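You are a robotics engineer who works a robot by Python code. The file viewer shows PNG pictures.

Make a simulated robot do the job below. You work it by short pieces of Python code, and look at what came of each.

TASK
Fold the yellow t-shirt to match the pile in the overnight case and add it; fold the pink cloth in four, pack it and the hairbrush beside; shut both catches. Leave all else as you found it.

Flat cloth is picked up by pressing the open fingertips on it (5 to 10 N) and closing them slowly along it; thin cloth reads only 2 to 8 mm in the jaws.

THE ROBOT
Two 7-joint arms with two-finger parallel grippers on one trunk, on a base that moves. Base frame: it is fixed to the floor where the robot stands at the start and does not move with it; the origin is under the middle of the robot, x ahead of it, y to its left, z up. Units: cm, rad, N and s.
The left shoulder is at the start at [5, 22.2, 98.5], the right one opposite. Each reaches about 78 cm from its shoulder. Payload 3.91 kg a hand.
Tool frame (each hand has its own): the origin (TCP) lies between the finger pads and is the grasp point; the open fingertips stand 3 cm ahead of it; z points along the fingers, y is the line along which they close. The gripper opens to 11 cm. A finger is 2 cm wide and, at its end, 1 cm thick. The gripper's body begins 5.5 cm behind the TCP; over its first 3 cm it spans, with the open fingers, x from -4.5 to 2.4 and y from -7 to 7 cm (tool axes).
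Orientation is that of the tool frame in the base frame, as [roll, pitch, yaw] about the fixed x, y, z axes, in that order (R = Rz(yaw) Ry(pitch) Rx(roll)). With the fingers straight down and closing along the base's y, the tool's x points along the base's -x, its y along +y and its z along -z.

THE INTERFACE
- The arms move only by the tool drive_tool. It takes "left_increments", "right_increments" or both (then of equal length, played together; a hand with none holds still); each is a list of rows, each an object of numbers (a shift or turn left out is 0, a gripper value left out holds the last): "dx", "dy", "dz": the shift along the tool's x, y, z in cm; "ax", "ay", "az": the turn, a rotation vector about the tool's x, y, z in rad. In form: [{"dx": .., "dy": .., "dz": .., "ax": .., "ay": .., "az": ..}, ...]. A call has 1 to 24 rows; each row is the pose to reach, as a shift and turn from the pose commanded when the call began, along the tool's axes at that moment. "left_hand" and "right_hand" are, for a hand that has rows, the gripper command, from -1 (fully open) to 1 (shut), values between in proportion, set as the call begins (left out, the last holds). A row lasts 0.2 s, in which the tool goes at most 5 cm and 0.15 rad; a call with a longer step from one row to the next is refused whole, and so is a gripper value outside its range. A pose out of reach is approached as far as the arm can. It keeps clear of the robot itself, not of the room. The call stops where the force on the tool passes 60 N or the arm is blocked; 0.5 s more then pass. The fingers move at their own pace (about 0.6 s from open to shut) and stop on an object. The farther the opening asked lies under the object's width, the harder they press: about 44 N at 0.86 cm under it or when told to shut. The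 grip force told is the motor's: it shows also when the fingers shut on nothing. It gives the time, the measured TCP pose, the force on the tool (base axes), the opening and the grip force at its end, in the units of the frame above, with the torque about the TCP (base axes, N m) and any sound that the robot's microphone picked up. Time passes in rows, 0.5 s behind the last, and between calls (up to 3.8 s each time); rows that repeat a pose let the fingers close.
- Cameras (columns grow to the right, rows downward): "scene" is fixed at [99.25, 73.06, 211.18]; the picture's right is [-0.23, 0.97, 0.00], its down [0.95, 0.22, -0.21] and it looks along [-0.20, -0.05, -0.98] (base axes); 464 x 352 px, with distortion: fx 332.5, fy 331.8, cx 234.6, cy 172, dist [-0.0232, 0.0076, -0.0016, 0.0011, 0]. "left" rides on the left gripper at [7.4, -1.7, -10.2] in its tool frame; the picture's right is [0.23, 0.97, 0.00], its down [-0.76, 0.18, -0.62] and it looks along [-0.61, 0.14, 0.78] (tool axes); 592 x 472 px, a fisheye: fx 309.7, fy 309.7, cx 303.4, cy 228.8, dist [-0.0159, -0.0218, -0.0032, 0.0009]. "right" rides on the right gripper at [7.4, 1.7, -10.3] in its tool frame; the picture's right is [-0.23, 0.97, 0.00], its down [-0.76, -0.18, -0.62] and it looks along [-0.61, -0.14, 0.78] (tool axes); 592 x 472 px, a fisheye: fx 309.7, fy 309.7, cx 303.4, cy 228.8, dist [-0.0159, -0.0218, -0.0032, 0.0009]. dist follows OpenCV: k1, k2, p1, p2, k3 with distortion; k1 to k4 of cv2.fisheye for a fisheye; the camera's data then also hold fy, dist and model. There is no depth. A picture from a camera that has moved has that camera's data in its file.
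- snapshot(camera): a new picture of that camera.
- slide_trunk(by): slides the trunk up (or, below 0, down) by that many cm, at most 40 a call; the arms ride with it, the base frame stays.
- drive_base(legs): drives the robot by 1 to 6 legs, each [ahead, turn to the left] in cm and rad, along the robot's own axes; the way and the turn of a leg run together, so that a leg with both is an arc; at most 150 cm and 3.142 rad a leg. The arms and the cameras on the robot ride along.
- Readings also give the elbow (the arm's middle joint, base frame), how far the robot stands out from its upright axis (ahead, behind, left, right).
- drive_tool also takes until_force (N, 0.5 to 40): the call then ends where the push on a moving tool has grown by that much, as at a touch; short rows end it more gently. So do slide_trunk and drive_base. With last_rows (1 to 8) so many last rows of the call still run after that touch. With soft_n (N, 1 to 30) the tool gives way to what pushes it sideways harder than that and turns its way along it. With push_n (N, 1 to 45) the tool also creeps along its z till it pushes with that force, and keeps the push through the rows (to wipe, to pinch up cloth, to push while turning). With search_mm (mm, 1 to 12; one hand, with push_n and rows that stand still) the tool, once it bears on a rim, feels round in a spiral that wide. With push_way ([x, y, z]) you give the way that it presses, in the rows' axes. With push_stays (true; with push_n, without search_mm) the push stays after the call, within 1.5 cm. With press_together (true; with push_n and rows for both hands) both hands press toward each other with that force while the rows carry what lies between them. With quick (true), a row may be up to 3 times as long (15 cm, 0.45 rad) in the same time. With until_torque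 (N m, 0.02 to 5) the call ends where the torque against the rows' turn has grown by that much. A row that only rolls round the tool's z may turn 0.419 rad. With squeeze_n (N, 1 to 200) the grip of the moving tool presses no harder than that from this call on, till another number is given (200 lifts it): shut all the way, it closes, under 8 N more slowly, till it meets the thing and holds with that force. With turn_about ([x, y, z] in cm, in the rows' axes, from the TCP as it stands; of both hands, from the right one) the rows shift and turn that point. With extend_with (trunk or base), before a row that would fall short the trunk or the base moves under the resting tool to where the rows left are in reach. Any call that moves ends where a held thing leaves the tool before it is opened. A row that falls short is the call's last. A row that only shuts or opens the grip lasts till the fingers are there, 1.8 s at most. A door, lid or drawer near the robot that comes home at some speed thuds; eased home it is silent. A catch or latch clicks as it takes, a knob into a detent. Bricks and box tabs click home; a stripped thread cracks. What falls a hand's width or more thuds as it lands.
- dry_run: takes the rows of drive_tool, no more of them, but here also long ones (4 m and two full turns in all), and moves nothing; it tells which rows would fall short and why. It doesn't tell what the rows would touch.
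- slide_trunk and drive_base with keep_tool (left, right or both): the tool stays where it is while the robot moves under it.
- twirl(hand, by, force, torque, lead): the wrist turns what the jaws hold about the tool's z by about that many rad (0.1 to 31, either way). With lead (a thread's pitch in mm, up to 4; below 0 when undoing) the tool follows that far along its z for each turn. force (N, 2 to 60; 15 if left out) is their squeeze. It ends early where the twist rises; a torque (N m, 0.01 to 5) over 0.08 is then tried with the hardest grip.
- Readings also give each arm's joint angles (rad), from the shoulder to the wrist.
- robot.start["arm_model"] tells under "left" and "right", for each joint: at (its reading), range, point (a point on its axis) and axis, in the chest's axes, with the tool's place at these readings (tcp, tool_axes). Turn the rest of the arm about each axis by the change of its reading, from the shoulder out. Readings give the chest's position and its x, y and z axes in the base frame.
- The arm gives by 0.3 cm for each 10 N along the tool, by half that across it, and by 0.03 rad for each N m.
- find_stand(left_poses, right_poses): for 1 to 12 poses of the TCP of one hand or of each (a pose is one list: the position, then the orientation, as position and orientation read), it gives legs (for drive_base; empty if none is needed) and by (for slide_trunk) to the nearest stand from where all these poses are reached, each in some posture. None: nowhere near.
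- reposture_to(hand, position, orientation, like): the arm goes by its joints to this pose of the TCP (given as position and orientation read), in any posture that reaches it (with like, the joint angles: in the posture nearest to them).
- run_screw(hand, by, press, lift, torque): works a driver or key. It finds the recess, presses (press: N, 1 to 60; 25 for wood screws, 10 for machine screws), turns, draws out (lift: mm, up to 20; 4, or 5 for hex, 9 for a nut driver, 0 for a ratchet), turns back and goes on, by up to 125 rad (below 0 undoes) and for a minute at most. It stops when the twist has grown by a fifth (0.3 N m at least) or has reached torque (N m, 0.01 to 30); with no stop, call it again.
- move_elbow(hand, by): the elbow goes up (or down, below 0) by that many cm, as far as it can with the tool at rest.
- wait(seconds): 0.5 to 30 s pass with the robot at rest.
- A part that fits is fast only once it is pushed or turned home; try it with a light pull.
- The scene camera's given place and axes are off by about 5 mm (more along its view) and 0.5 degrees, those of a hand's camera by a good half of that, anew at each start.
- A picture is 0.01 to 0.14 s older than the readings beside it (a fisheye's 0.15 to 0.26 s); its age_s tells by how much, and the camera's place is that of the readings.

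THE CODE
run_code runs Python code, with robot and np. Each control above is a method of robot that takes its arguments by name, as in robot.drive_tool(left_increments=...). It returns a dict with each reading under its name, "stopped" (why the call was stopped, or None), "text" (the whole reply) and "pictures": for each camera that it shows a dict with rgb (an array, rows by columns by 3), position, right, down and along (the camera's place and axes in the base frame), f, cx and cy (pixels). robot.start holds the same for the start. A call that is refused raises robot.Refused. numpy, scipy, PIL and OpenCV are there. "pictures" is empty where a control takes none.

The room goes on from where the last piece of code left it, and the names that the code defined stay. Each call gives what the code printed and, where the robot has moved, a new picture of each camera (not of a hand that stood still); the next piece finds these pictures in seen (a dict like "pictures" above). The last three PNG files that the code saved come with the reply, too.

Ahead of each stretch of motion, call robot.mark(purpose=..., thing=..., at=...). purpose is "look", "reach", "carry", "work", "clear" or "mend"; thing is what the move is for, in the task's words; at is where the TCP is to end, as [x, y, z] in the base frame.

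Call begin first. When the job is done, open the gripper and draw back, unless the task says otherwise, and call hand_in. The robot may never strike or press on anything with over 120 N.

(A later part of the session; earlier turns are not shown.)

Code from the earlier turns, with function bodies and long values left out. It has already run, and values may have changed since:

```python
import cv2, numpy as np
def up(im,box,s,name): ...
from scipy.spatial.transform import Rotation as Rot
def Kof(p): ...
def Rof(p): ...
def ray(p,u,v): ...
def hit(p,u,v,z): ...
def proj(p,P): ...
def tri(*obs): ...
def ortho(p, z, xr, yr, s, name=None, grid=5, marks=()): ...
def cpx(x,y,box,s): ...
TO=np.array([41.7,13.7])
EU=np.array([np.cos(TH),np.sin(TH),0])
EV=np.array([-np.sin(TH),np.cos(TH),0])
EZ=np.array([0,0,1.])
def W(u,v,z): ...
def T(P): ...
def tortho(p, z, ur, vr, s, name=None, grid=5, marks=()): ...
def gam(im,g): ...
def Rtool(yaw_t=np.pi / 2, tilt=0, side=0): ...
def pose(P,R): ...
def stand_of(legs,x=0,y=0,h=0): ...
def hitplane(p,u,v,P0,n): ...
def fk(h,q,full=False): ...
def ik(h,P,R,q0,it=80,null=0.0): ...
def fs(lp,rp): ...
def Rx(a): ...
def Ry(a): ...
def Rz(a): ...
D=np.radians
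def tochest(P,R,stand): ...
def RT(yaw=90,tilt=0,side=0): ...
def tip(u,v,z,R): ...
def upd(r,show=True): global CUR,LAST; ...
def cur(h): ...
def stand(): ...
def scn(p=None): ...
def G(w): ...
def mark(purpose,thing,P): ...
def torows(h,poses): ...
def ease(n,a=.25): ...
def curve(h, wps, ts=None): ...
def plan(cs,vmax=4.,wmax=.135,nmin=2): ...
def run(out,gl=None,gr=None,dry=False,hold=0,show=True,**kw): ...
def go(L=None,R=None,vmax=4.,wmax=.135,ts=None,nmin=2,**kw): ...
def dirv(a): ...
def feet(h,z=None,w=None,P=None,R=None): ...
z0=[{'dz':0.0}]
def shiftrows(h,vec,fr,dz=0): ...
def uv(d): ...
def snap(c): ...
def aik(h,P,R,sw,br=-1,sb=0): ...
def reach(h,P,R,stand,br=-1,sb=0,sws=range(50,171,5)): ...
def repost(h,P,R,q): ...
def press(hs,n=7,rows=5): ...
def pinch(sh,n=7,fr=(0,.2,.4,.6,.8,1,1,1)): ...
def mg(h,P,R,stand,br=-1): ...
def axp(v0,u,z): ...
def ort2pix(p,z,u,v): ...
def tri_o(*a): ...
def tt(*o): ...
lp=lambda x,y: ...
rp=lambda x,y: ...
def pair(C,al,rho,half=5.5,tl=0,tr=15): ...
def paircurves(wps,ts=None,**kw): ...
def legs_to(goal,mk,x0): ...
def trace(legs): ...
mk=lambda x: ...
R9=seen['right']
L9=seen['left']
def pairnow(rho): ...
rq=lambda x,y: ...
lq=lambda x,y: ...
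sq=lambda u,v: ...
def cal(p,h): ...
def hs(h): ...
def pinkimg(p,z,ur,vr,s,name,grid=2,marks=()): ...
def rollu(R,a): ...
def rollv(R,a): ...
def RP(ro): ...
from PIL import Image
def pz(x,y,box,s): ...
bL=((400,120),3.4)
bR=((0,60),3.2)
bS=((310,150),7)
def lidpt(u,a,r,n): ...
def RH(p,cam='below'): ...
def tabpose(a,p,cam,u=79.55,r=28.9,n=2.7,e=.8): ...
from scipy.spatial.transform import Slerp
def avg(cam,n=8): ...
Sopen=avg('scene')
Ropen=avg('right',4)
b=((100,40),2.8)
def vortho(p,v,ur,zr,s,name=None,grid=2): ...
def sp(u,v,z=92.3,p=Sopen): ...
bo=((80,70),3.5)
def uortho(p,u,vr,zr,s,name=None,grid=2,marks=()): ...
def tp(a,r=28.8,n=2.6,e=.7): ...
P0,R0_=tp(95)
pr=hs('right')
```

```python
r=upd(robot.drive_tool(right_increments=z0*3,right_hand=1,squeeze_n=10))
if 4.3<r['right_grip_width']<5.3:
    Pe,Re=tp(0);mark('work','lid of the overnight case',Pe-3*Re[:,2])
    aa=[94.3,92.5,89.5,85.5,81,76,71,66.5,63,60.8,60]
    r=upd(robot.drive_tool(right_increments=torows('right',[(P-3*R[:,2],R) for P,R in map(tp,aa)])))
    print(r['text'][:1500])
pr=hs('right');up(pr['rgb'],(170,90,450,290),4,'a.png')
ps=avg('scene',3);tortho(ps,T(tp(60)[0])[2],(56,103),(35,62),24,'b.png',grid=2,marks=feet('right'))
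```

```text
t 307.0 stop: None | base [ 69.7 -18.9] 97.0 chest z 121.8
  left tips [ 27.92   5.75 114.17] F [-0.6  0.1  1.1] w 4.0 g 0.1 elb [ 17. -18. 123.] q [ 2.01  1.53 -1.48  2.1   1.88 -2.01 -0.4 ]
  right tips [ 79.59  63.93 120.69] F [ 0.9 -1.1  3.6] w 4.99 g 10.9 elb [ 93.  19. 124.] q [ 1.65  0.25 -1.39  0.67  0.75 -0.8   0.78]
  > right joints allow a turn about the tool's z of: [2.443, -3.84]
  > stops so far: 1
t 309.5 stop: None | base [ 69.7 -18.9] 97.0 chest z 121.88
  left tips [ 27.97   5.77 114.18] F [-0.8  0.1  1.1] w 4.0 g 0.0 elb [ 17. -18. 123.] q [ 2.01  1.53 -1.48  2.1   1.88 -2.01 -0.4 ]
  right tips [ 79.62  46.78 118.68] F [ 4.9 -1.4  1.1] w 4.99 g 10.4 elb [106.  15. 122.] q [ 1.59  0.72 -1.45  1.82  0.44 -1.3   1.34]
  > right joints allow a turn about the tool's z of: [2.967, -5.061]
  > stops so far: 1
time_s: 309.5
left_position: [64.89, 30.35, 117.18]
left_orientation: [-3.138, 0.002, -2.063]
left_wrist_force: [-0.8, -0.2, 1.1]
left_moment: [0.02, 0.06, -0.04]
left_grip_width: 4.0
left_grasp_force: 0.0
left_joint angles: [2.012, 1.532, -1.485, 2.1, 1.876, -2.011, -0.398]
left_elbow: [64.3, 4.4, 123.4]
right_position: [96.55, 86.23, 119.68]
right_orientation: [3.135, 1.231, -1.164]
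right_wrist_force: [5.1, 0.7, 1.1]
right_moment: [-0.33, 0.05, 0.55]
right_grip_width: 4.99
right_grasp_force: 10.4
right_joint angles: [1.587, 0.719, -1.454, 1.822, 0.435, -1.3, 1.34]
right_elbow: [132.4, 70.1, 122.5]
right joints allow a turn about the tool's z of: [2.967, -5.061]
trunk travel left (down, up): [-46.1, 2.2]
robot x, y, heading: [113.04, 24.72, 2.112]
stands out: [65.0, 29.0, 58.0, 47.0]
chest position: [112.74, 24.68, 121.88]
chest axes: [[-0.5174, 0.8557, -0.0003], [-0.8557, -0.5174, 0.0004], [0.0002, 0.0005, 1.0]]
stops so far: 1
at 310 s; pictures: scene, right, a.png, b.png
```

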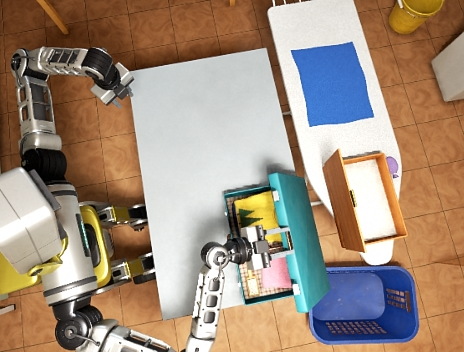

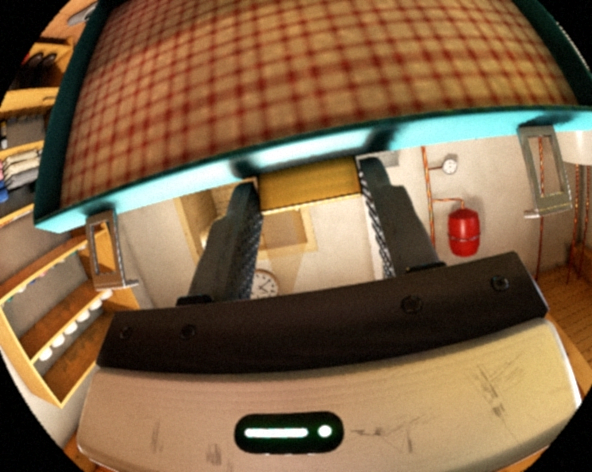

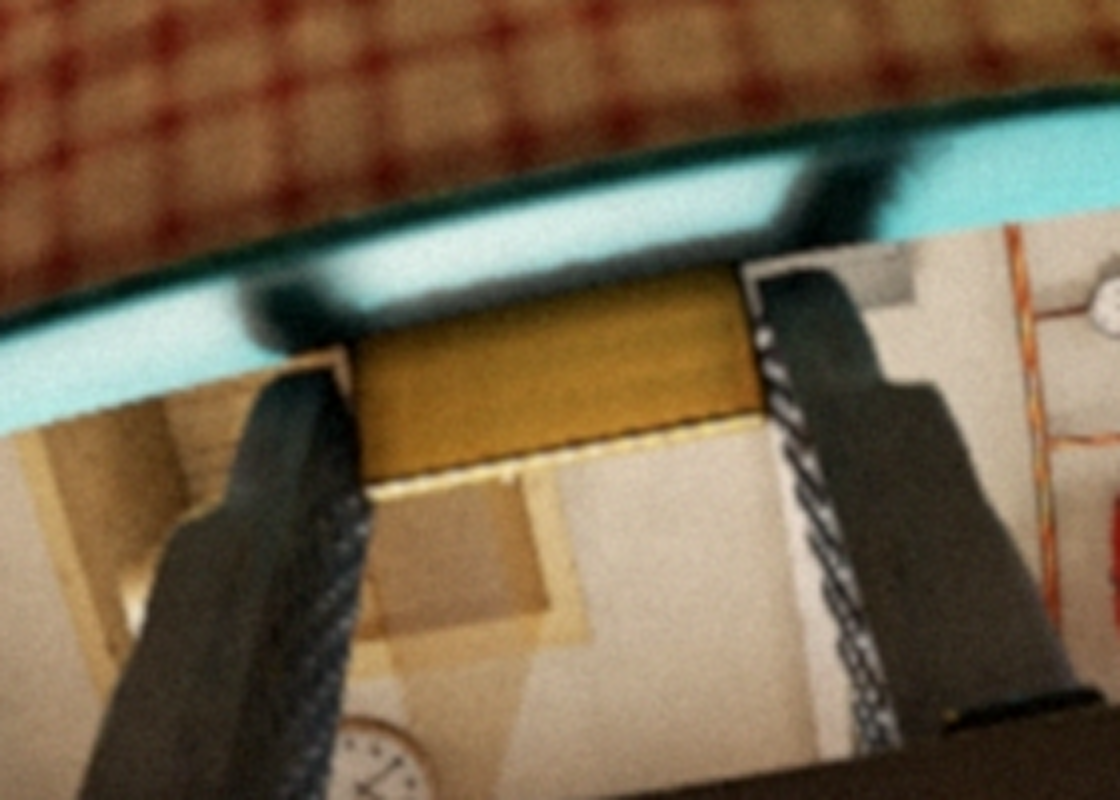

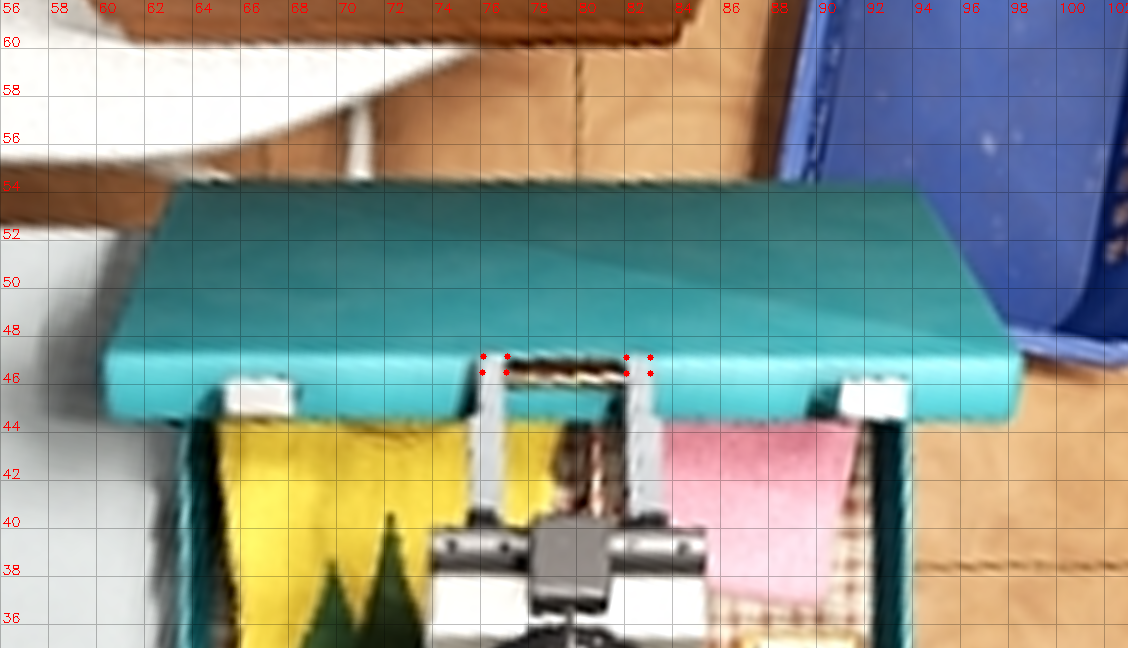

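```python
def intool(p,px,y,h='right'):
    P,R=cur(h);X=hitplane(p,px[0],px[1],P+R[:,1]*y,R[:,1]);return (R.T@(X-P)).round(2),T(X).round(2)
b=((170,90),4)
for px,y in [((366,492),-2.5),((346,345),-2.5),((765,415),2.5),((740,264),2.5)]:
    print(intool(pr,pz(*px,*b),y))
def predtab(a,u):
    return [proj(pr,lidpt(u,a,r,n)[None])[0].round(1) for r,n in((29.4,2.5),(27.45,2.5),(27.45,0))]
print(predtab(60,82.05),[pz(*px,*b) for px in((366,492),(346,345))])
print(predtab(60,77.1),[pz(*px,*b) for px in((765,415),(740,264))])
```

```text
(array([-0.24, -2.5 ,  1.94]), array([ 82.12,  45.85, 119.25]))
(array([ 1.09, -2.5 ,  3.27]), array([ 82.12,  46.66, 117.56]))
(array([-1.77,  2.5 ,  4.28]), array([ 77.14,  48.59, 119.93]))
(array([0.49, 2.5 , 4.49]), array([ 77.13,  48.04, 117.73]))
[array([261.7, 213.6]), array([257.4, 175.9]), array([238.9, 156.5])] [(261.125, 212.625), (256.125, 175.875)]
[array([365.4, 193.7]), array([356.9, 155.3]), array([355.7, 130.9])] [(360.875, 193.375), (354.625, 155.625)]
at 310 s; pictures: none, as the robot has not moved
```

```python
aa=[59.2,57,53.5,49,44,39,34,29,24,19.5,16,13.5,12.3,12]
r=upd(robot.drive_tool(right_increments=torows('right',[(P-3*R[:,2],R) for P,R in map(tp,aa)])))
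pr=hs('right');up(pr['rgb'],(170,60,450,290),4,'a.png')
print(predtab(12,82.05),predtab(12,77.1))
ps=avg('scene',3);tortho(ps,T(tp(12)[0])[2],(56,103),(22,62),24,'b.png',grid=2,marks=feet('right'))
```

```text
t 312.6 stop: None | base [ 69.7 -18.9] 97.0 chest z 121.9
  left tips [ 27.92   5.73 114.17] F [-2.1 -0.1  1.9] w 4.0 g 0.1 elb [ 17. -18. 123.] q [ 2.02  1.53 -1.5   2.1   1.88 -2.01 -0.4 ]
  right tips [ 79.53  31.04 101.04] F [-0.8 -2.3  3.4] w 4.98 g 10.6 elb [108.  12. 113.] q [ 1.18  0.78 -1.81  2.27 -0.3  -1.65  1.79]
  > right joints allow a turn about the tool's z of: [2.443, -5.411]
  > stops so far: 1
[array([258.2, 205.1]), array([263. , 185.2]), array([248.6, 142.4])] [array([362.3, 184.9]), array([356.3, 166.6]), array([348.4, 120.8])]
at 313 s; pictures: scene, right, a.png, b.png
```

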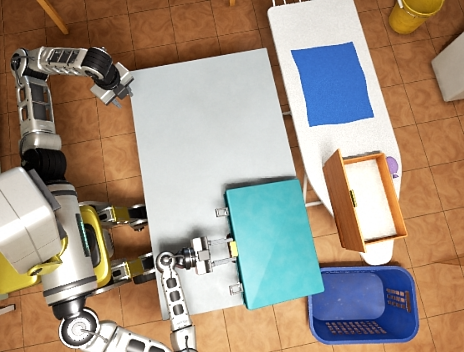

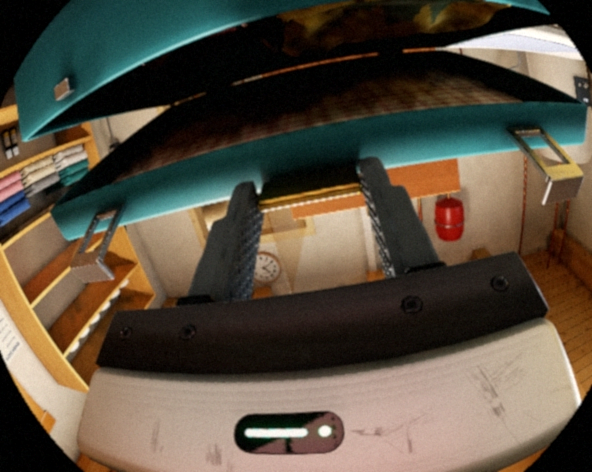

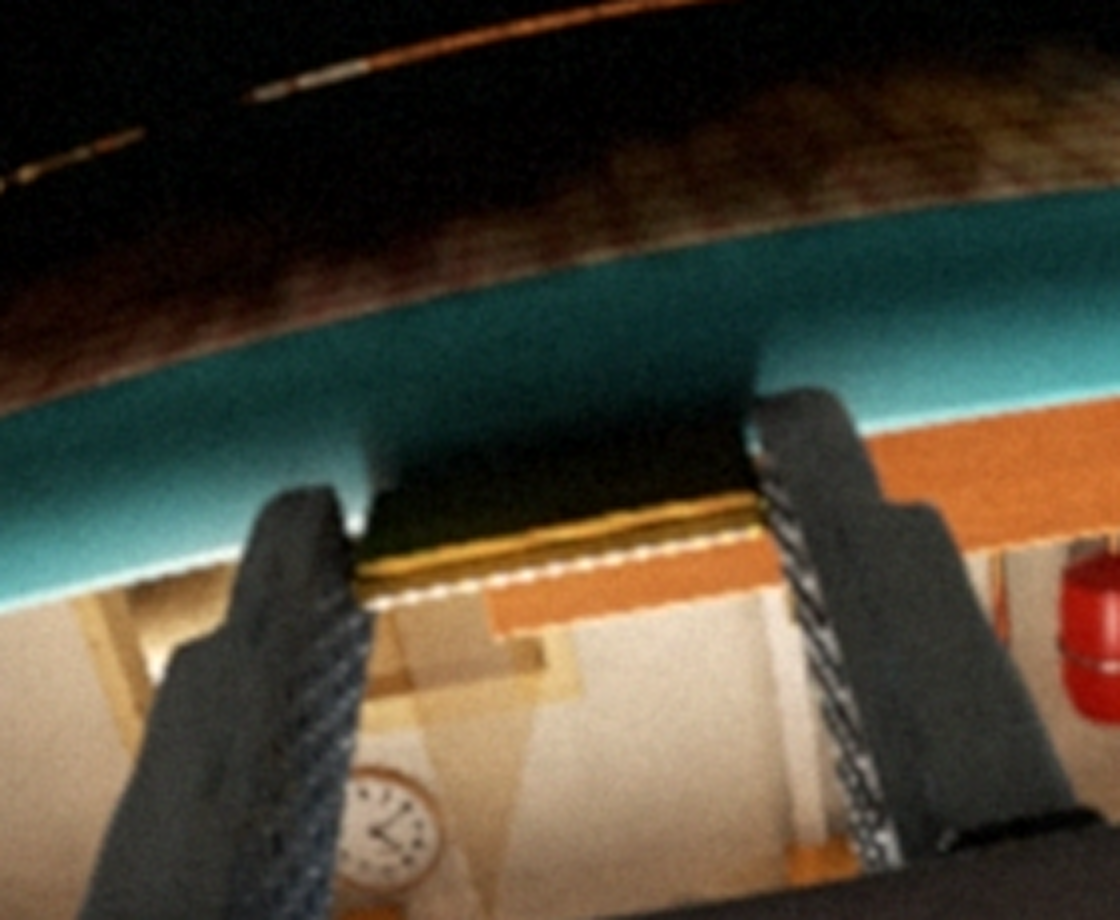

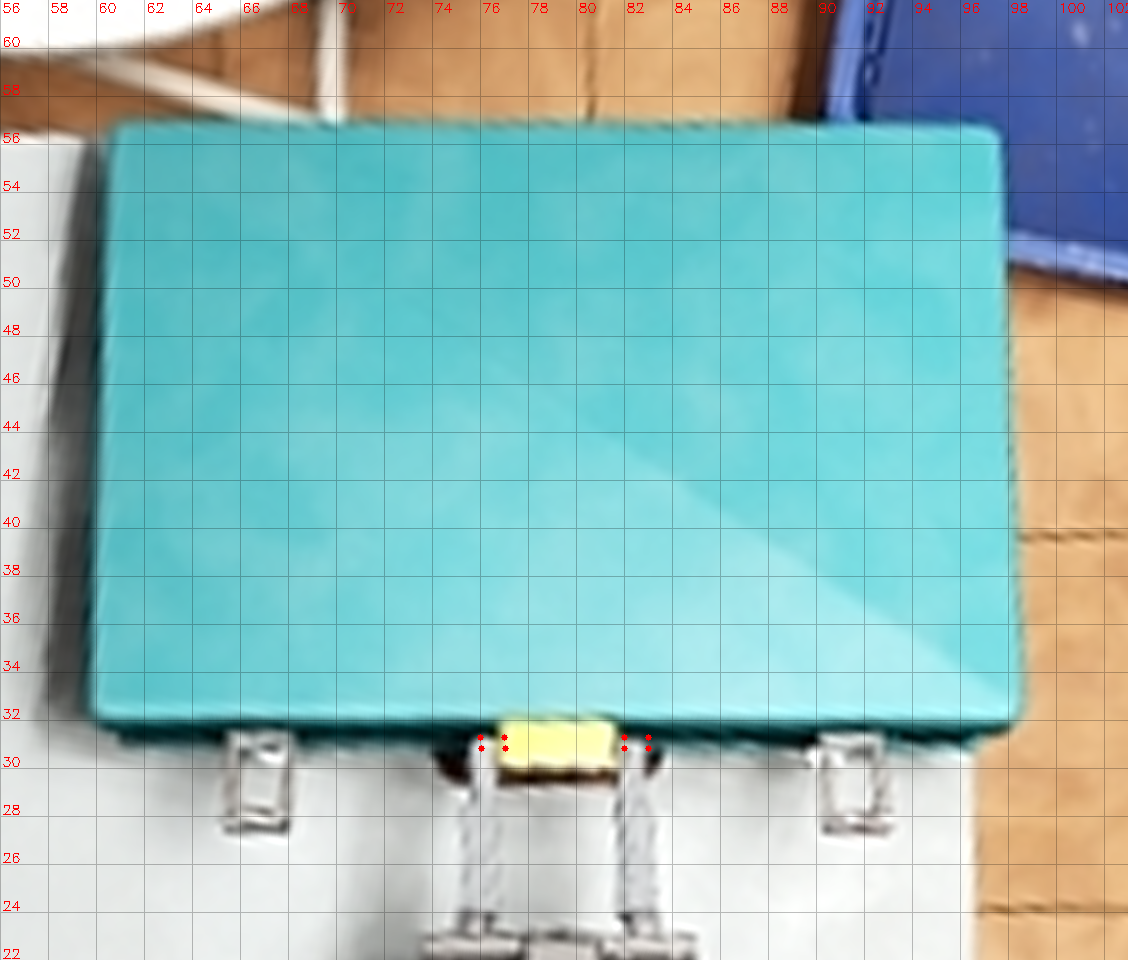

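```python
aa=[11.3,9.5,7.3,5.2,3.4,2.2,1.5]
r=upd(robot.drive_tool(right_increments=torows('right',[(P-3*R[:,2],R) for P,R in map(tp,aa)])))
r=upd(robot.drive_tool(right_increments=torows('right',[(P-3*R[:,2],R) for P,R in map(tp,[1,.5,0,-.4,-.8])]),until_force=5))
pr=avg('right',4)
print(T(pr['position']))
vortho(pr,30.7,(56,103),(84,102),26,'a.png')
ps=avg('scene',4);tortho(ps,95.3,(56,103),(22,62),24,'b.png',grid=2,marks=feet('right'))
```

```text
t 314.3 stop: None | base [ 69.7 -18.9] 97.0 chest z 121.83
  left tips [ 27.94   5.72 114.18] F [-2.  -0.4  1.9] w 4.0 g 0.1 elb [ 17. -18. 123.] q [ 2.02  1.53 -1.5   2.1   1.88 -2.01 -0.4 ]
  right tips [79.63 30.17 95.78] F [1.9 0.3 5.4] w 4.99 g 11.3 elb [107.  11. 110.] q [ 1.07  0.74 -1.89  2.16 -0.45 -1.64  1.89]
  > right joints allow a turn about the tool's z of: [2.269, -5.411]
  > stops so far: 1
t 315.9 stop: stopped in row 5 (right hand): the force on the tool changed by as much as was asked; the commanded pose now lies on the row's line, as far along as the tool got | base [ 69.7 -18.9] 97.0 chest z 121.83
  left tips [ 27.94   5.72 114.16] F [-2.2 -0.7  2. ] w 4.0 g 0.1 elb [ 17. -18. 123.] q [ 2.02  1.53 -1.5   2.1   1.88 -2.01 -0.4 ]
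  right tips [79.62 30.11 95.07] F [ 1.6 -1.8  4.8] w 4.99 g 10.8 elb [107.  11. 110.] q [ 1.04  0.74 -1.89  2.14 -0.48 -1.64  1.9 ]
  > right joints allow a turn about the tool's z of: [2.269, -5.411]
  > stops so far: 1
  > stopped in row 5 (right hand): the force on the tool changed by as much as was asked; the commanded pose now lies on the row's line, as far along as the tool got
[78.23962929 15.67026983 90.270238  ]
at 316 s; pictures: scene, right, a.png, b.png
```

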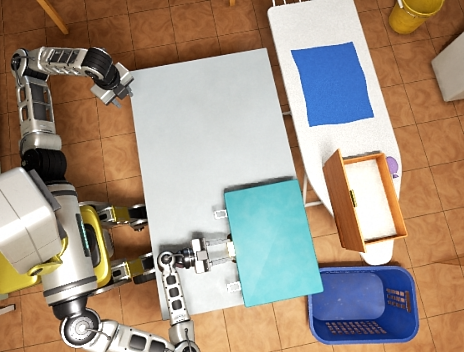

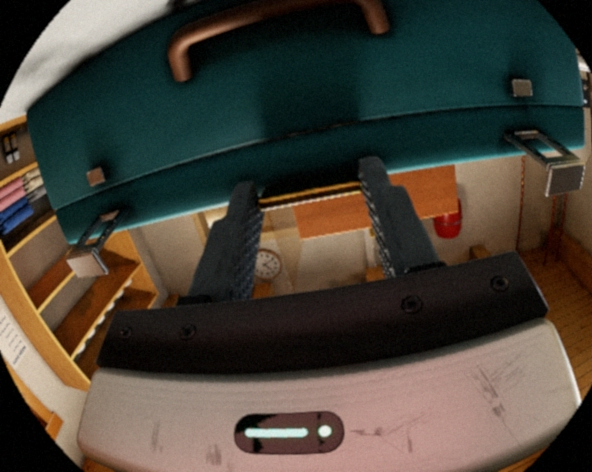

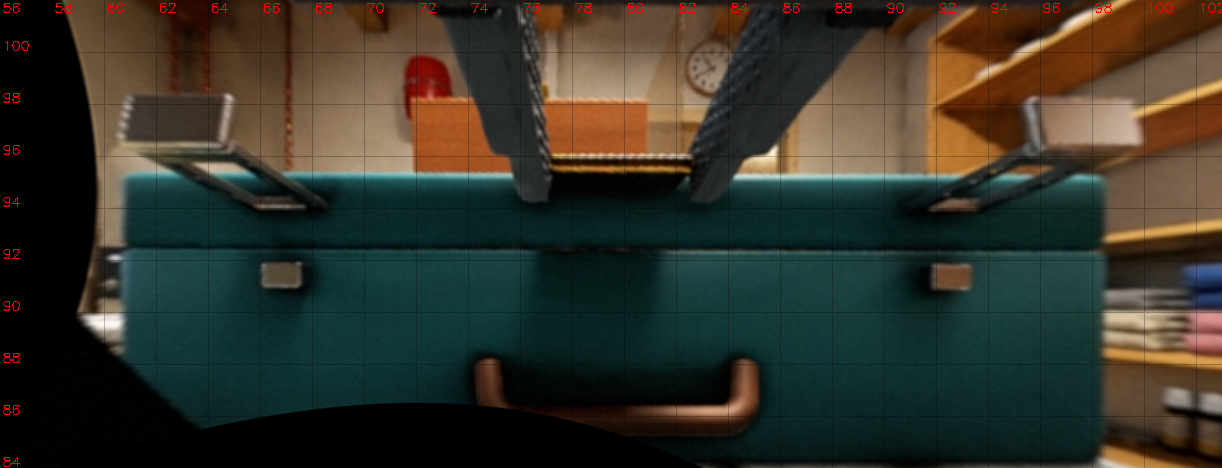

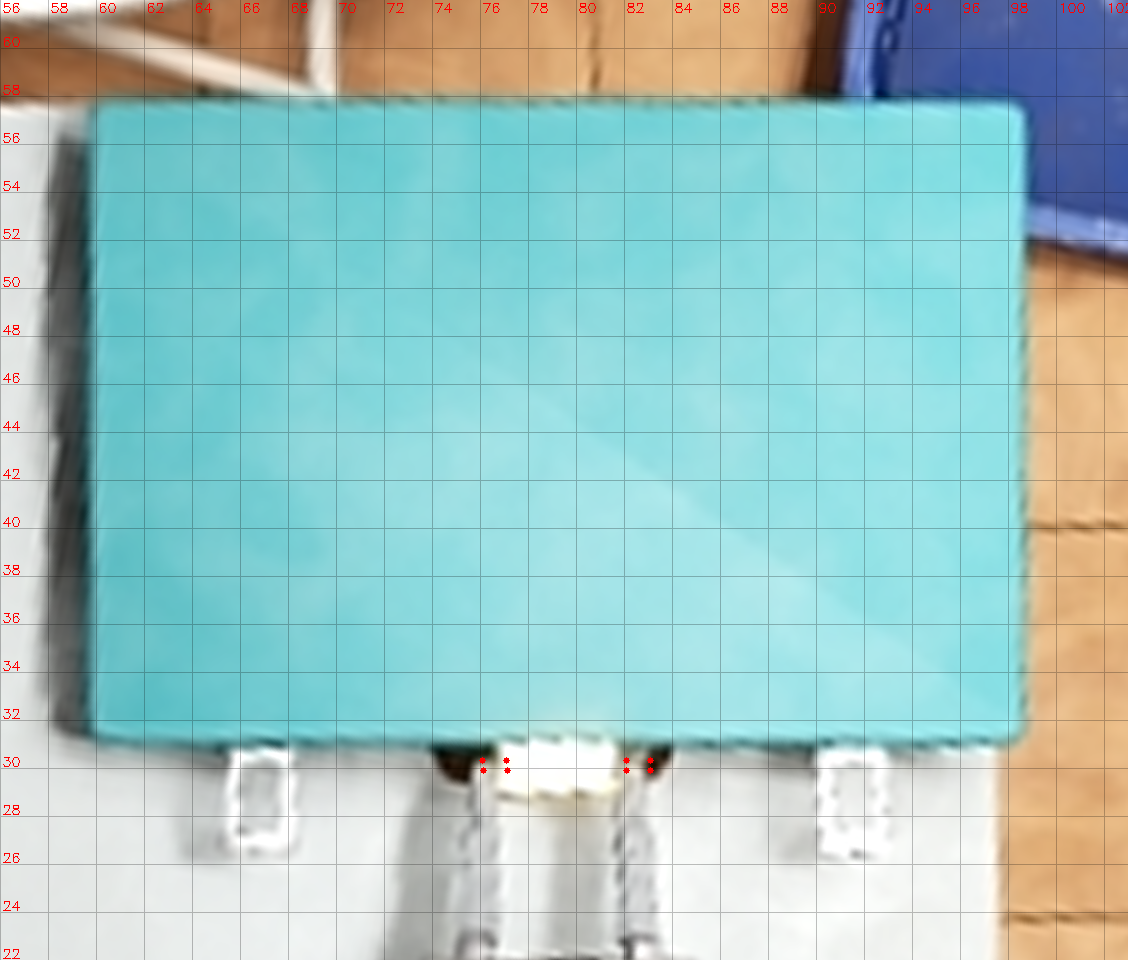

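```python
Pv,Pz,RHO=30.7,94.07,4.56
def hp(u,th,p=None,off=0):
    if p is None:p=np.interp(th,[-26,72],[65,35])
    R=RH(p);return W(u,Pv-RHO*np.cos(D(th)),Pz-RHO*np.sin(D(th)))-off*R[:,2],R
for u in(67.2,91.95):
    for th in(-40,0,40,72):
        P,R=hp(u,th);print(u,th,T(P).round(1),reach('right',P-3*R[:,2],R,stand(),sws=range(30,171,5)),'cam',T(P-13.3*R[:,2]+7.4*R[:,0]).round(1))
Pc,Rc_=cur('right');tc=T(Pc+3*Rc_[:,2])
out1=[(W(79.6,27.3,95.9),RH(14))]
toL=[(W(76,24.5,99),RH(32)),(W(69,25.8,99.3),RH(57)),hp(67.2,-26,off=1.3)]
d=go(R=out1+toL+[hp(67.2,t) for t in(-26,0,25,50,72)],dry=True)
```

```text
67.2 -40 [67.2 27.2 97. ] m0.64 L38 sw(45, 155) q[ 1.7  0.3 -1.9  1.9  1.2 -1.3  1.8] cam [ 67.2  14.9 105.9]
67.2 0 [67.2 26.1 94.1] m0.56 L36 sw(30, 155) q[ 1.6  0.3 -1.9  2.   0.9 -1.4  2. ] cam [ 67.2  12.7 101.2]
67.2 40 [67.2 27.2 91.1] m0.51 L36 sw(30, 150) q[ 1.5  0.2 -2.1  1.9  0.6 -1.5  2.1] cam [67.2 12.6 95.3]
67.2 72 [67.2 29.3 89.7] m0.50 L38 sw(30, 140) q[ 0.4  0.2 -1.   1.9 -0.4 -1.5  1.1] cam [67.2 14.2 91.3]
91.95 -40 [92.  27.2 97. ] m0.29 L30 sw(35, 115) q[ 0.5  1.  -0.5  2.2  0.8 -1.7  0.9] cam [ 91.9  14.9 105.9]
91.95 0 [92.  26.1 94.1] m0.19 L27 sw(30, 115) q[ 0.1  0.5 -0.1  2.3  0.3 -1.8  0.5] cam [ 92.   12.7 101.2]
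91.95 40 [92.  27.2 91.1] m0.21 L27 sw(30, 115) q[-0.2  0.4 -0.1  2.3  0.1 -1.3  0.5] cam [91.9 12.6 95.3]
91.95 72 [92.  29.3 89.7] m0.30 L30 sw(30, 120) q[-0.2  0.4 -0.1  2.2 -0.  -1.   0.5] cam [91.9 14.2 91.3]
15 rows: every row is in reach
at 316 s; pictures: scene
```

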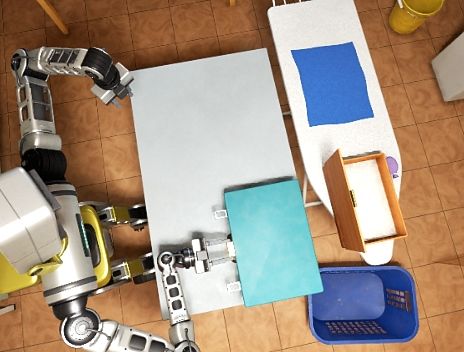

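```python
mark('clear','lid of the overnight case',W(79.6,27.3,95.9)-3*RH(14)[:,2])
P,R=cur('right');Pn=W(79.6,27.3,95.9)-3*RH(14)[:,2]
s2=Slerp([0,1],Rot.from_matrix([R,RH(14)]))
r=upd(robot.drive_tool(right_increments=torows('right',[(P+(Pn-P)*f,s2(f).as_matrix()) for f in(0,0,.15,.55,1)]),right_hand=G(6.3)))
Pq,Rq=hp(67.2,-26,off=1.3)
mark('reach','left catch',Pq-3*Rq[:,2])
r=go(R=toL,gr=0,vmax=3)
pr=avg('right',4)
up(pr['rgb'],(170,40,450,290),4,'a.png')
for nm,X in [('lip tip',W(67.2,26.6,96.05)),('lip base',W(67.2,26.35,94.6)),('pivot',W(67.2,30.7,94.07)),('striker',W(67.2,30.1,91.3))]:print(nm,proj(pr,X[None])[0].round(1))
vortho(pr,26.5,(62,73),(91,100),90,'b.png',grid=1);
```

```text
t 317.6 stop: None | base [ 69.7 -18.9] 97.0 chest z 121.83
  left tips [ 27.94   5.73 114.17] F [-2.3 -0.6  2. ] w 4.0 g 0.0 elb [ 17. -18. 123.] q [ 2.02  1.53 -1.5   2.1   1.88 -2.01 -0.4 ]
  right tips [79.56 27.23 95.9 ] F [ 3.2 -1.2  2.9] w 6.28 g 0.0 elb [107.  11. 109.] q [ 1.02  0.74 -1.88  2.25 -0.47 -1.72  1.85]
  > right joints allow a turn about the tool's z of: [2.094, -5.411]
  > stops so far: 1
t 319.8 stop: None | base [ 69.7 -18.9] 97.0 chest z 121.78
  left tips [ 27.93   5.75 114.17] F [-2.3 -0.4  2.2] w 4.0 g 0.0 elb [ 17. -18. 123.] q [ 2.03  1.53 -1.5   2.1   1.88 -2.01 -0.4 ]
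  right tips [67.14 26.19 97.23] F [0.2 0.1 1. ] w 2.98 g 0.0 elb [ 95.  16. 111.] q [ 1.15  0.33 -1.29  1.92  0.78 -1.81  1.5 ]
  > right joints allow a turn about the tool's z of: [1.745, -4.887]
  > stops so far: 1
lip tip [309.1 173.4]
lip base [305.2 149.9]
pivot [317.7 185.4]
striker [311.3 149.1]
at 320 s; pictures: scene, right, a.png, b.png
```

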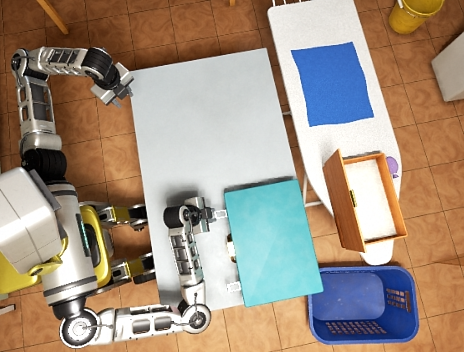

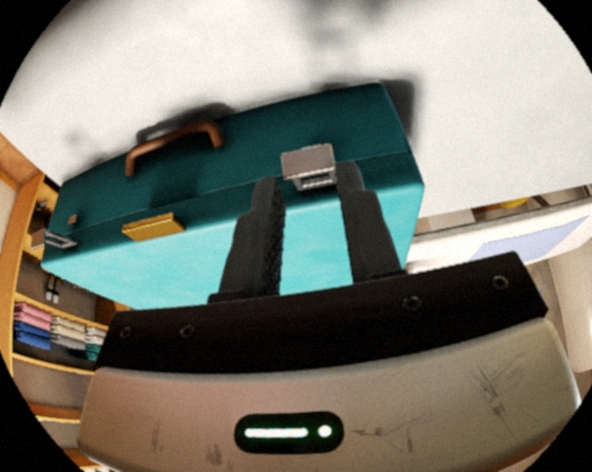

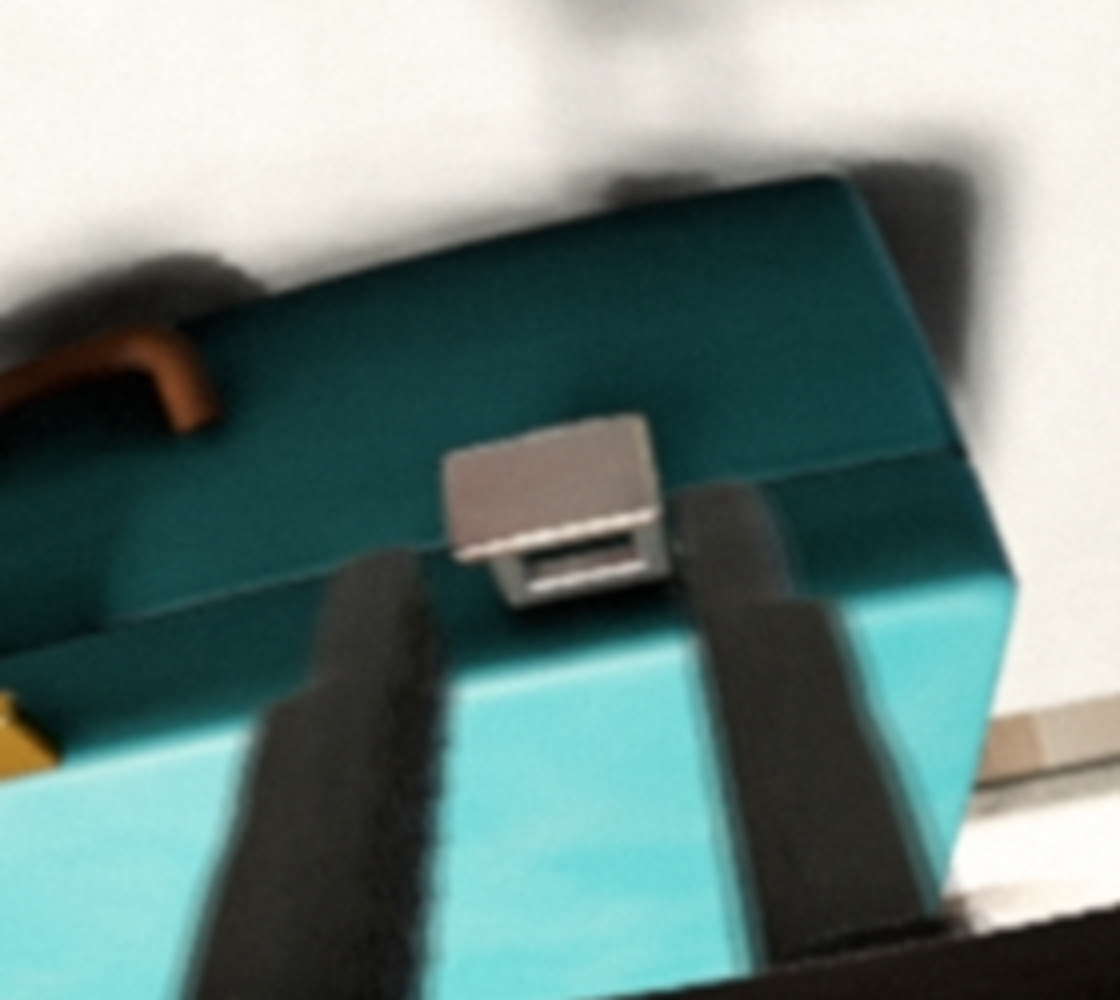

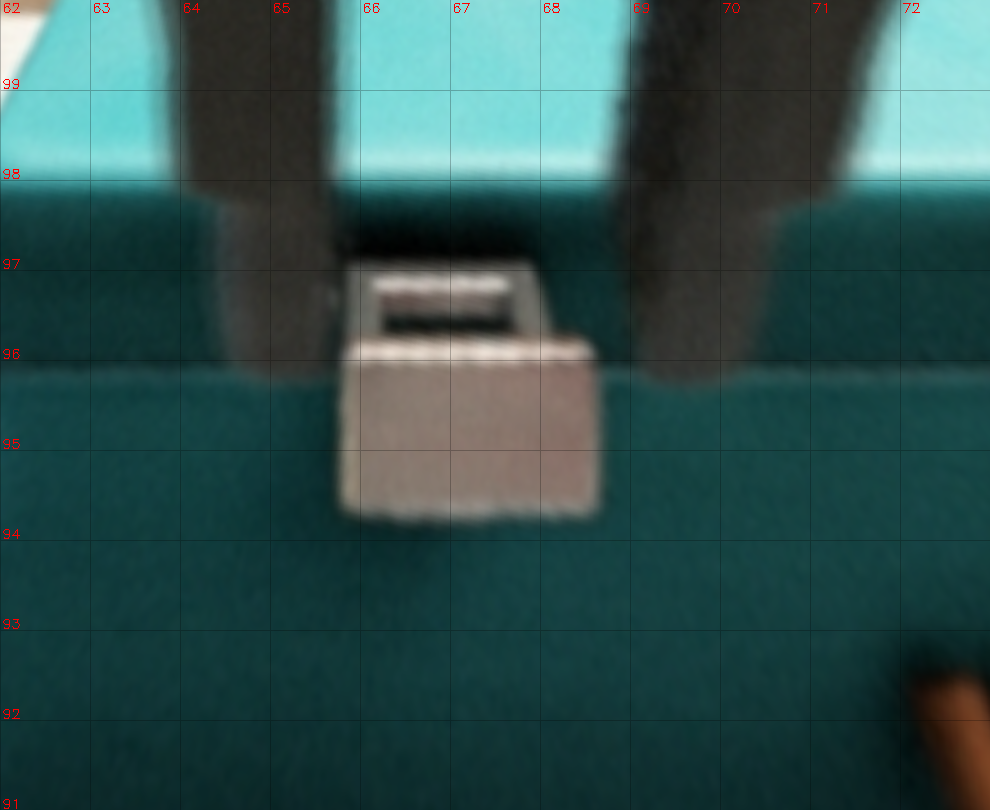

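```python
s=robot.snapshot(camera='right');w=s.get('right_grip_width');print(w,list(s.keys())[:30])
Image.fromarray(s['pictures']['right']['rgb']).save('a.png')
```

```text
None ['stopped', 'text', 'taken', 'pictures']
at 321 s; pictures: a.png
```

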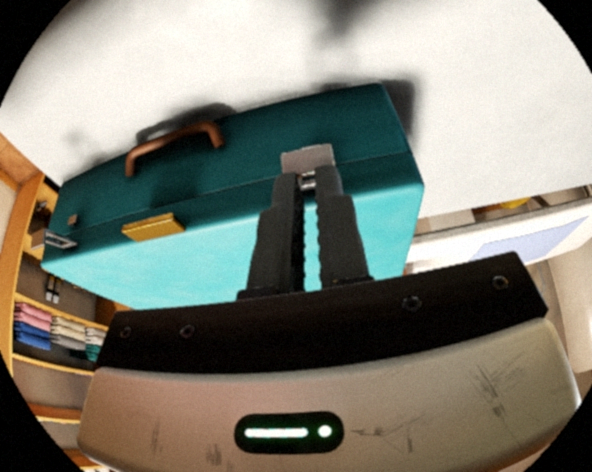

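```python
def rowsof(ps):return torows('right',[(P-3*R[:,2],R) for P,R in ps])
Pq,Rq=hp(67.2,72);mark('work','left catch',Pq-3*Rq[:,2])
r=upd(robot.drive_tool(right_increments=rowsof([hp(67.2,-26,off=.6)]+[hp(67.2,t) for t in(-26,-16,-6,4,14,24,34,44)]),until_force=12))
pr=avg('right',3)
up(pr['rgb'],(200,70,420,260),5,'a.png')
ps=avg('scene',3);tortho(ps,93,(56,103),(22,42),24,'b.png',grid=2,marks=feet('right'))
```

```text
t 324.7 stop: None | base [ 69.7 -18.9] 97.0 chest z 121.78
  left tips [ 27.93   5.75 114.17] F [-2.4 -0.4  2.1] w 4.0 g 0.1 elb [ 17. -18. 123.] q [ 2.03  1.53 -1.5   2.1   1.88 -2.01 -0.4 ]
  right tips [67.2  27.4  90.93] F [0.7 0.3 1.7] w 0.0 g 0.0 elb [ 96.  14. 107.] q [ 1.04  0.35 -1.6   1.95  0.23 -1.68  1.69]
  > right joints allow a turn about the tool's z of: [2.094, -5.585]
  > stops so far: 1
at 325 s; pictures: scene, right, a.png, b.png
```

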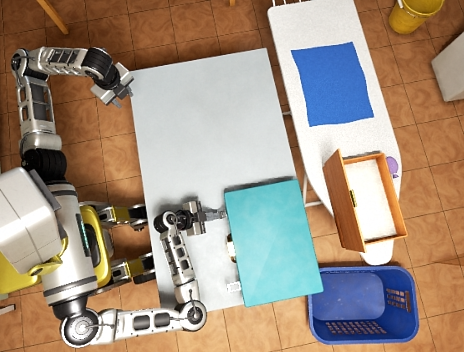

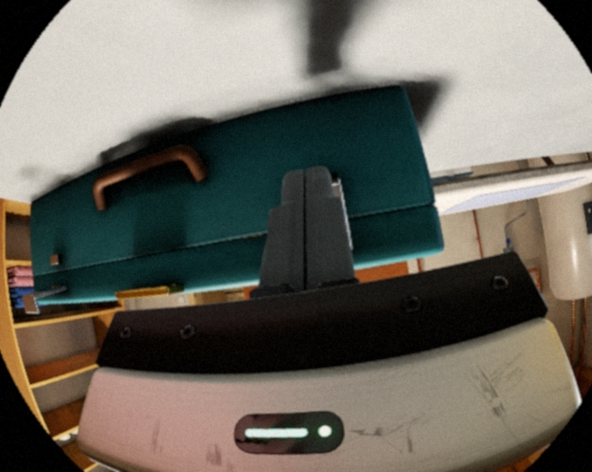

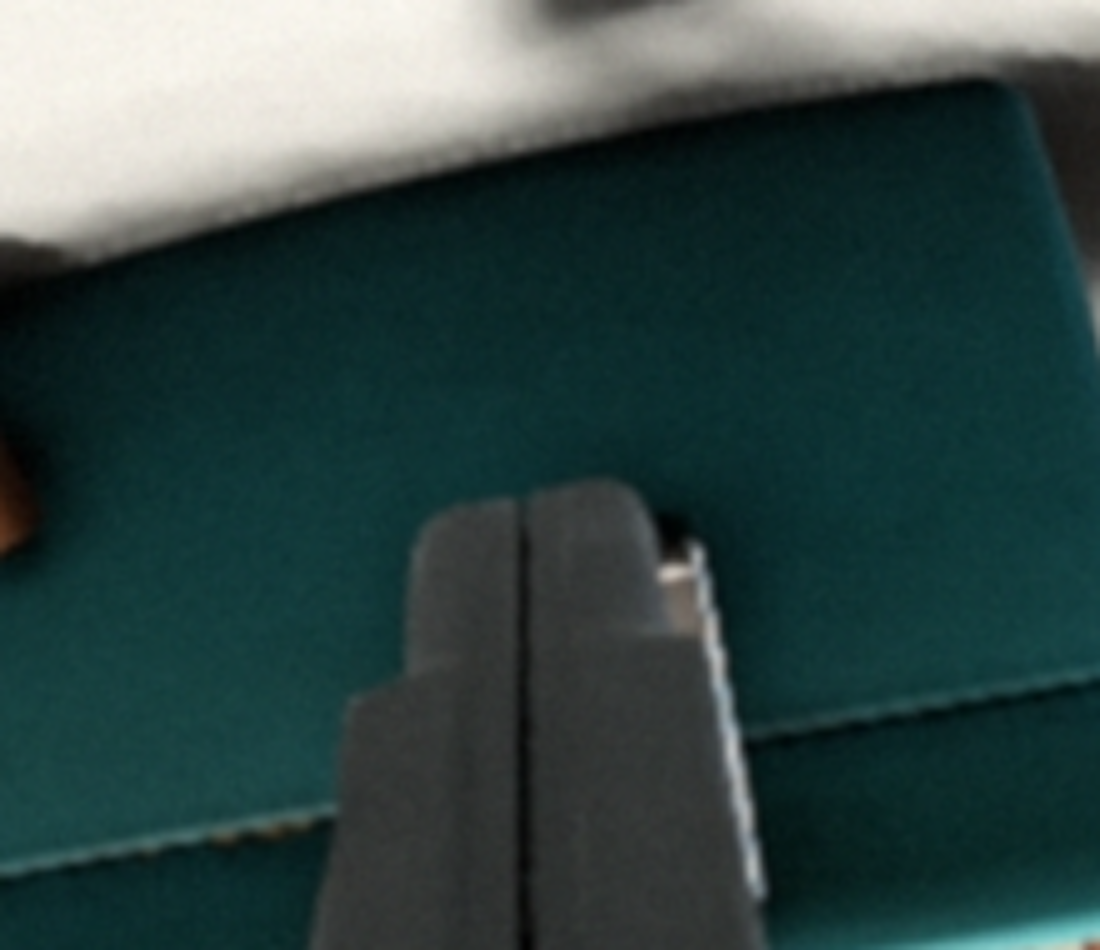

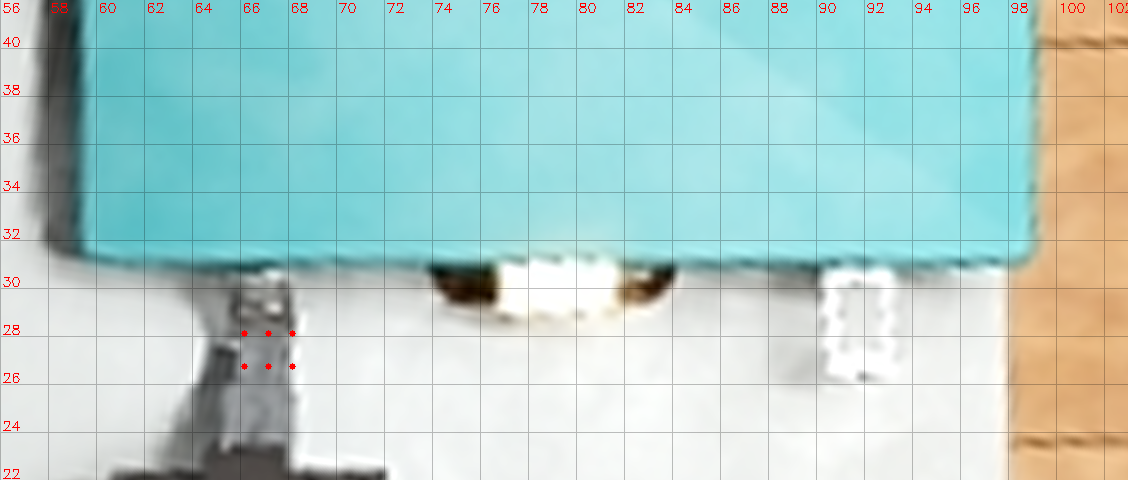

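```python
r=upd(robot.drive_tool(right_increments=rowsof([hp(67.2,t) for t in(50,55,60,64,67,70,72,74,76)]),until_force=10))
print(r['text'][-700:])
pr=avg('right',3)
up(gam(pr['rgb'],.6),(200,70,420,260),5,'a.png')
ps=avg('scene',3);tortho(ps,93,(56,103),(22,42),24,'b.png',grid=2,marks=feet('right'))
```

```text
t 327.1 stop: stopped in row 9 (right hand): the force on the tool changed by as much as was asked; the commanded pose now lies on the row's line, as far along as the tool got | base [ 69.7 -18.9] 97.0 chest z 121.78
  left tips [ 27.94   5.71 114.18] F [-2.  -0.3  2.1] w 4.0 g 0.0 elb [ 17. -18. 123.] q [ 2.03  1.53 -1.5   2.1   1.88 -2.01 -0.4 ]
  right tips [67.24 29.23 89.9 ] F [ 1.3 -2.7  5.1] w 0.0 g 0.8 elb [ 96.  14. 106.] q [ 1.01  0.34 -1.68  1.88  0.02 -1.64  1.75]
  > right joints allow a turn about the tool's z of: [2.094, -5.585]
  > heard: click
  > stops so far: 1
  > stopped in row 9 (right hand): the force on the tool changed by as much as was asked; the commanded pose now lies on the row's line, as far along as the tool got
.1]
right_moment: [0.04, -0.31, 0.09]
right_grip_width: 0.0
right_grasp_force: 0.8
right_joint angles: [1.014, 0.337, -1.679, 1.878, 0.024, -1.644, 1.751]
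right_elbow: [123.4, 65.3, 106.4]
right joints allow a turn about the tool's z of: [2.094, -5.585]
trunk travel left (down, up): [-46.0, 2.3]
robot x, y, heading: [113.04, 24.73, 2.112]
stands out: [49.0, 29.0, 58.0, 36.0]
chest position: [112.74, 24.62, 121.78]
chest axes: [[-0.5174, 0.8557, 0.0003], [-0.8557, -0.5174, 0.0001], [0.0002, -0.0002, 1.0]]
heard: click
stops so far: 1
stopped in row 9 (right hand): the force on the tool changed by as much as was asked; the commanded pose now lies on the row's line, as far along as the tool got
at 327 s; pictures: scene, right, a.png, b.png
```

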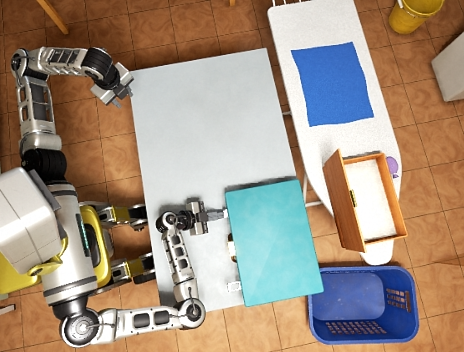

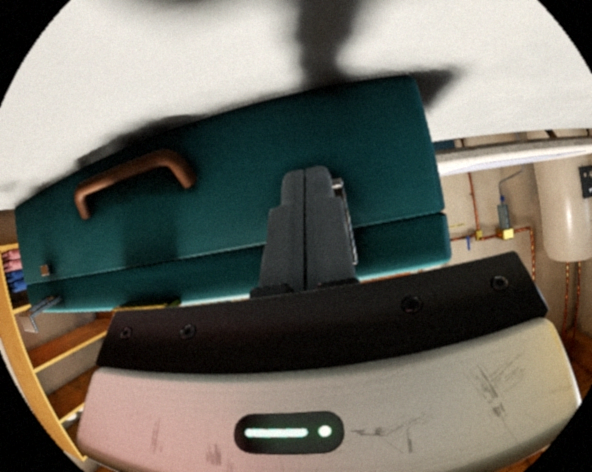

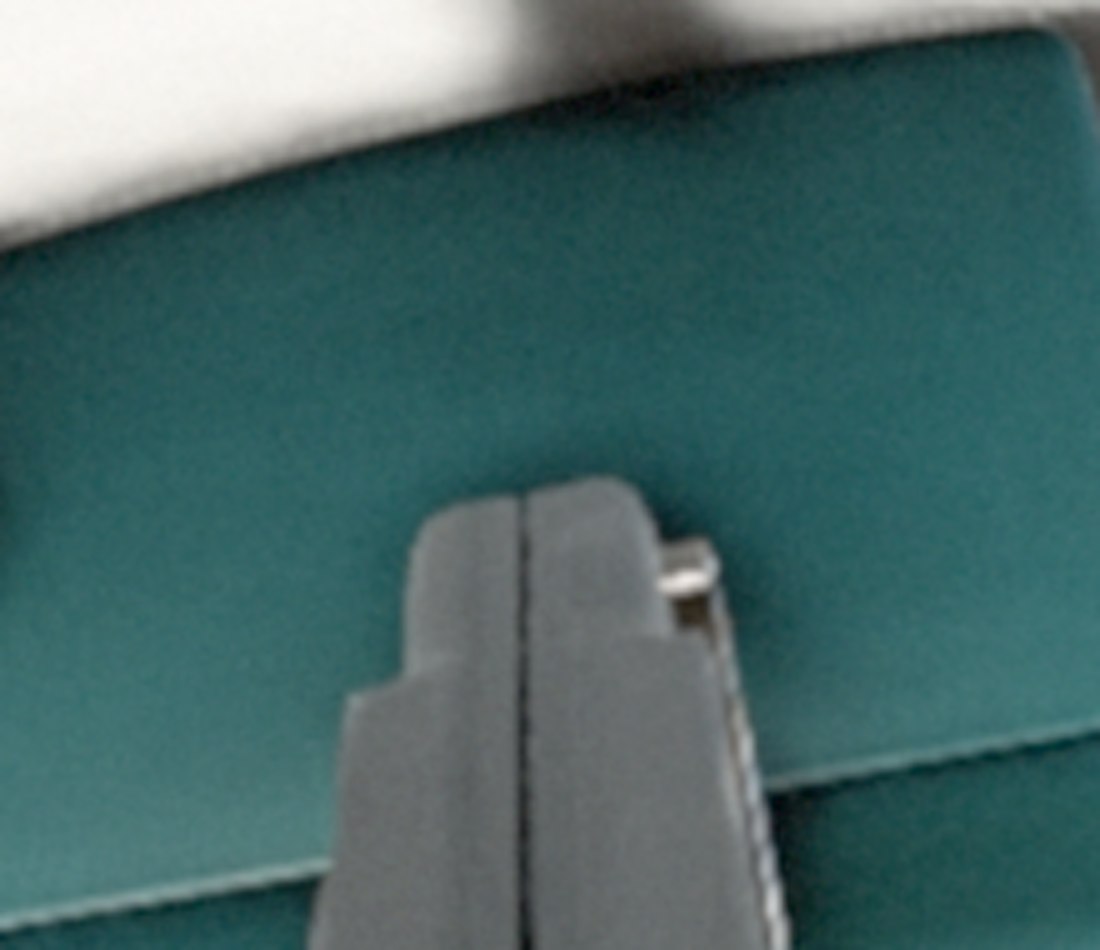

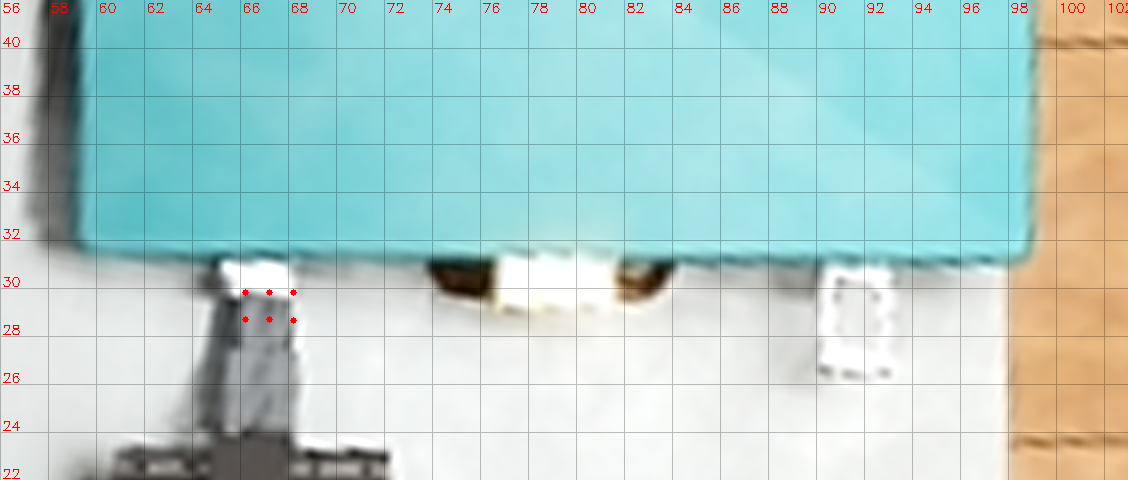

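```python
Pq,Rq=hp(91.9,-26,off=1.3)
toR=[(W(68,26.3,92),RH(38)),(W(75,24.3,96.3),RH(47)),(W(88,25.5,99.2),RH(61)),(Pq,Rq)]
d=go(R=toR+[hp(91.9,t) for t in(-26,0,25,50,72)],dry=True)
if 'every row' in d['text']:
    mark('reach','right catch',Pq-3*Rq[:,2])
    r=go(R=toR,vmax=3.5)
    pr=avg('right',4)
    up(gam(pr['rgb'],.7),(200,60,592,290),3,'a.png')
    vortho(pr,26.5,(87,98),(91,100),80,'b.png',grid=1)
    ps=avg('scene',3);tortho(ps,93,(56,103),(22,42),24,'c.png',grid=2,marks=feet('right'))
```

```text
17 rows: every row is in reach
t 329.9 stop: None | base [ 69.7 -18.9] 97.0 chest z 121.76
  left tips [ 27.93   5.74 114.17] F [-2.5  0.1  2.1] w 4.0 g 0.0 elb [ 17. -18. 123.] q [ 2.03  1.53 -1.5   2.1   1.88 -2.01 -0.4 ]
  right tips [91.94 26.09 97.26] F [2.  1.6 1.6] w 0.0 g 0.1 elb [117.   2. 117.] q [ 1.08  1.25 -1.21  2.26  1.   -1.4   1.14]
  > right joints allow a turn about the tool's z of: [1.92, -4.189]
  > stops so far: 1
at 330 s; pictures: scene, right, a.png, b.png, c.png
```

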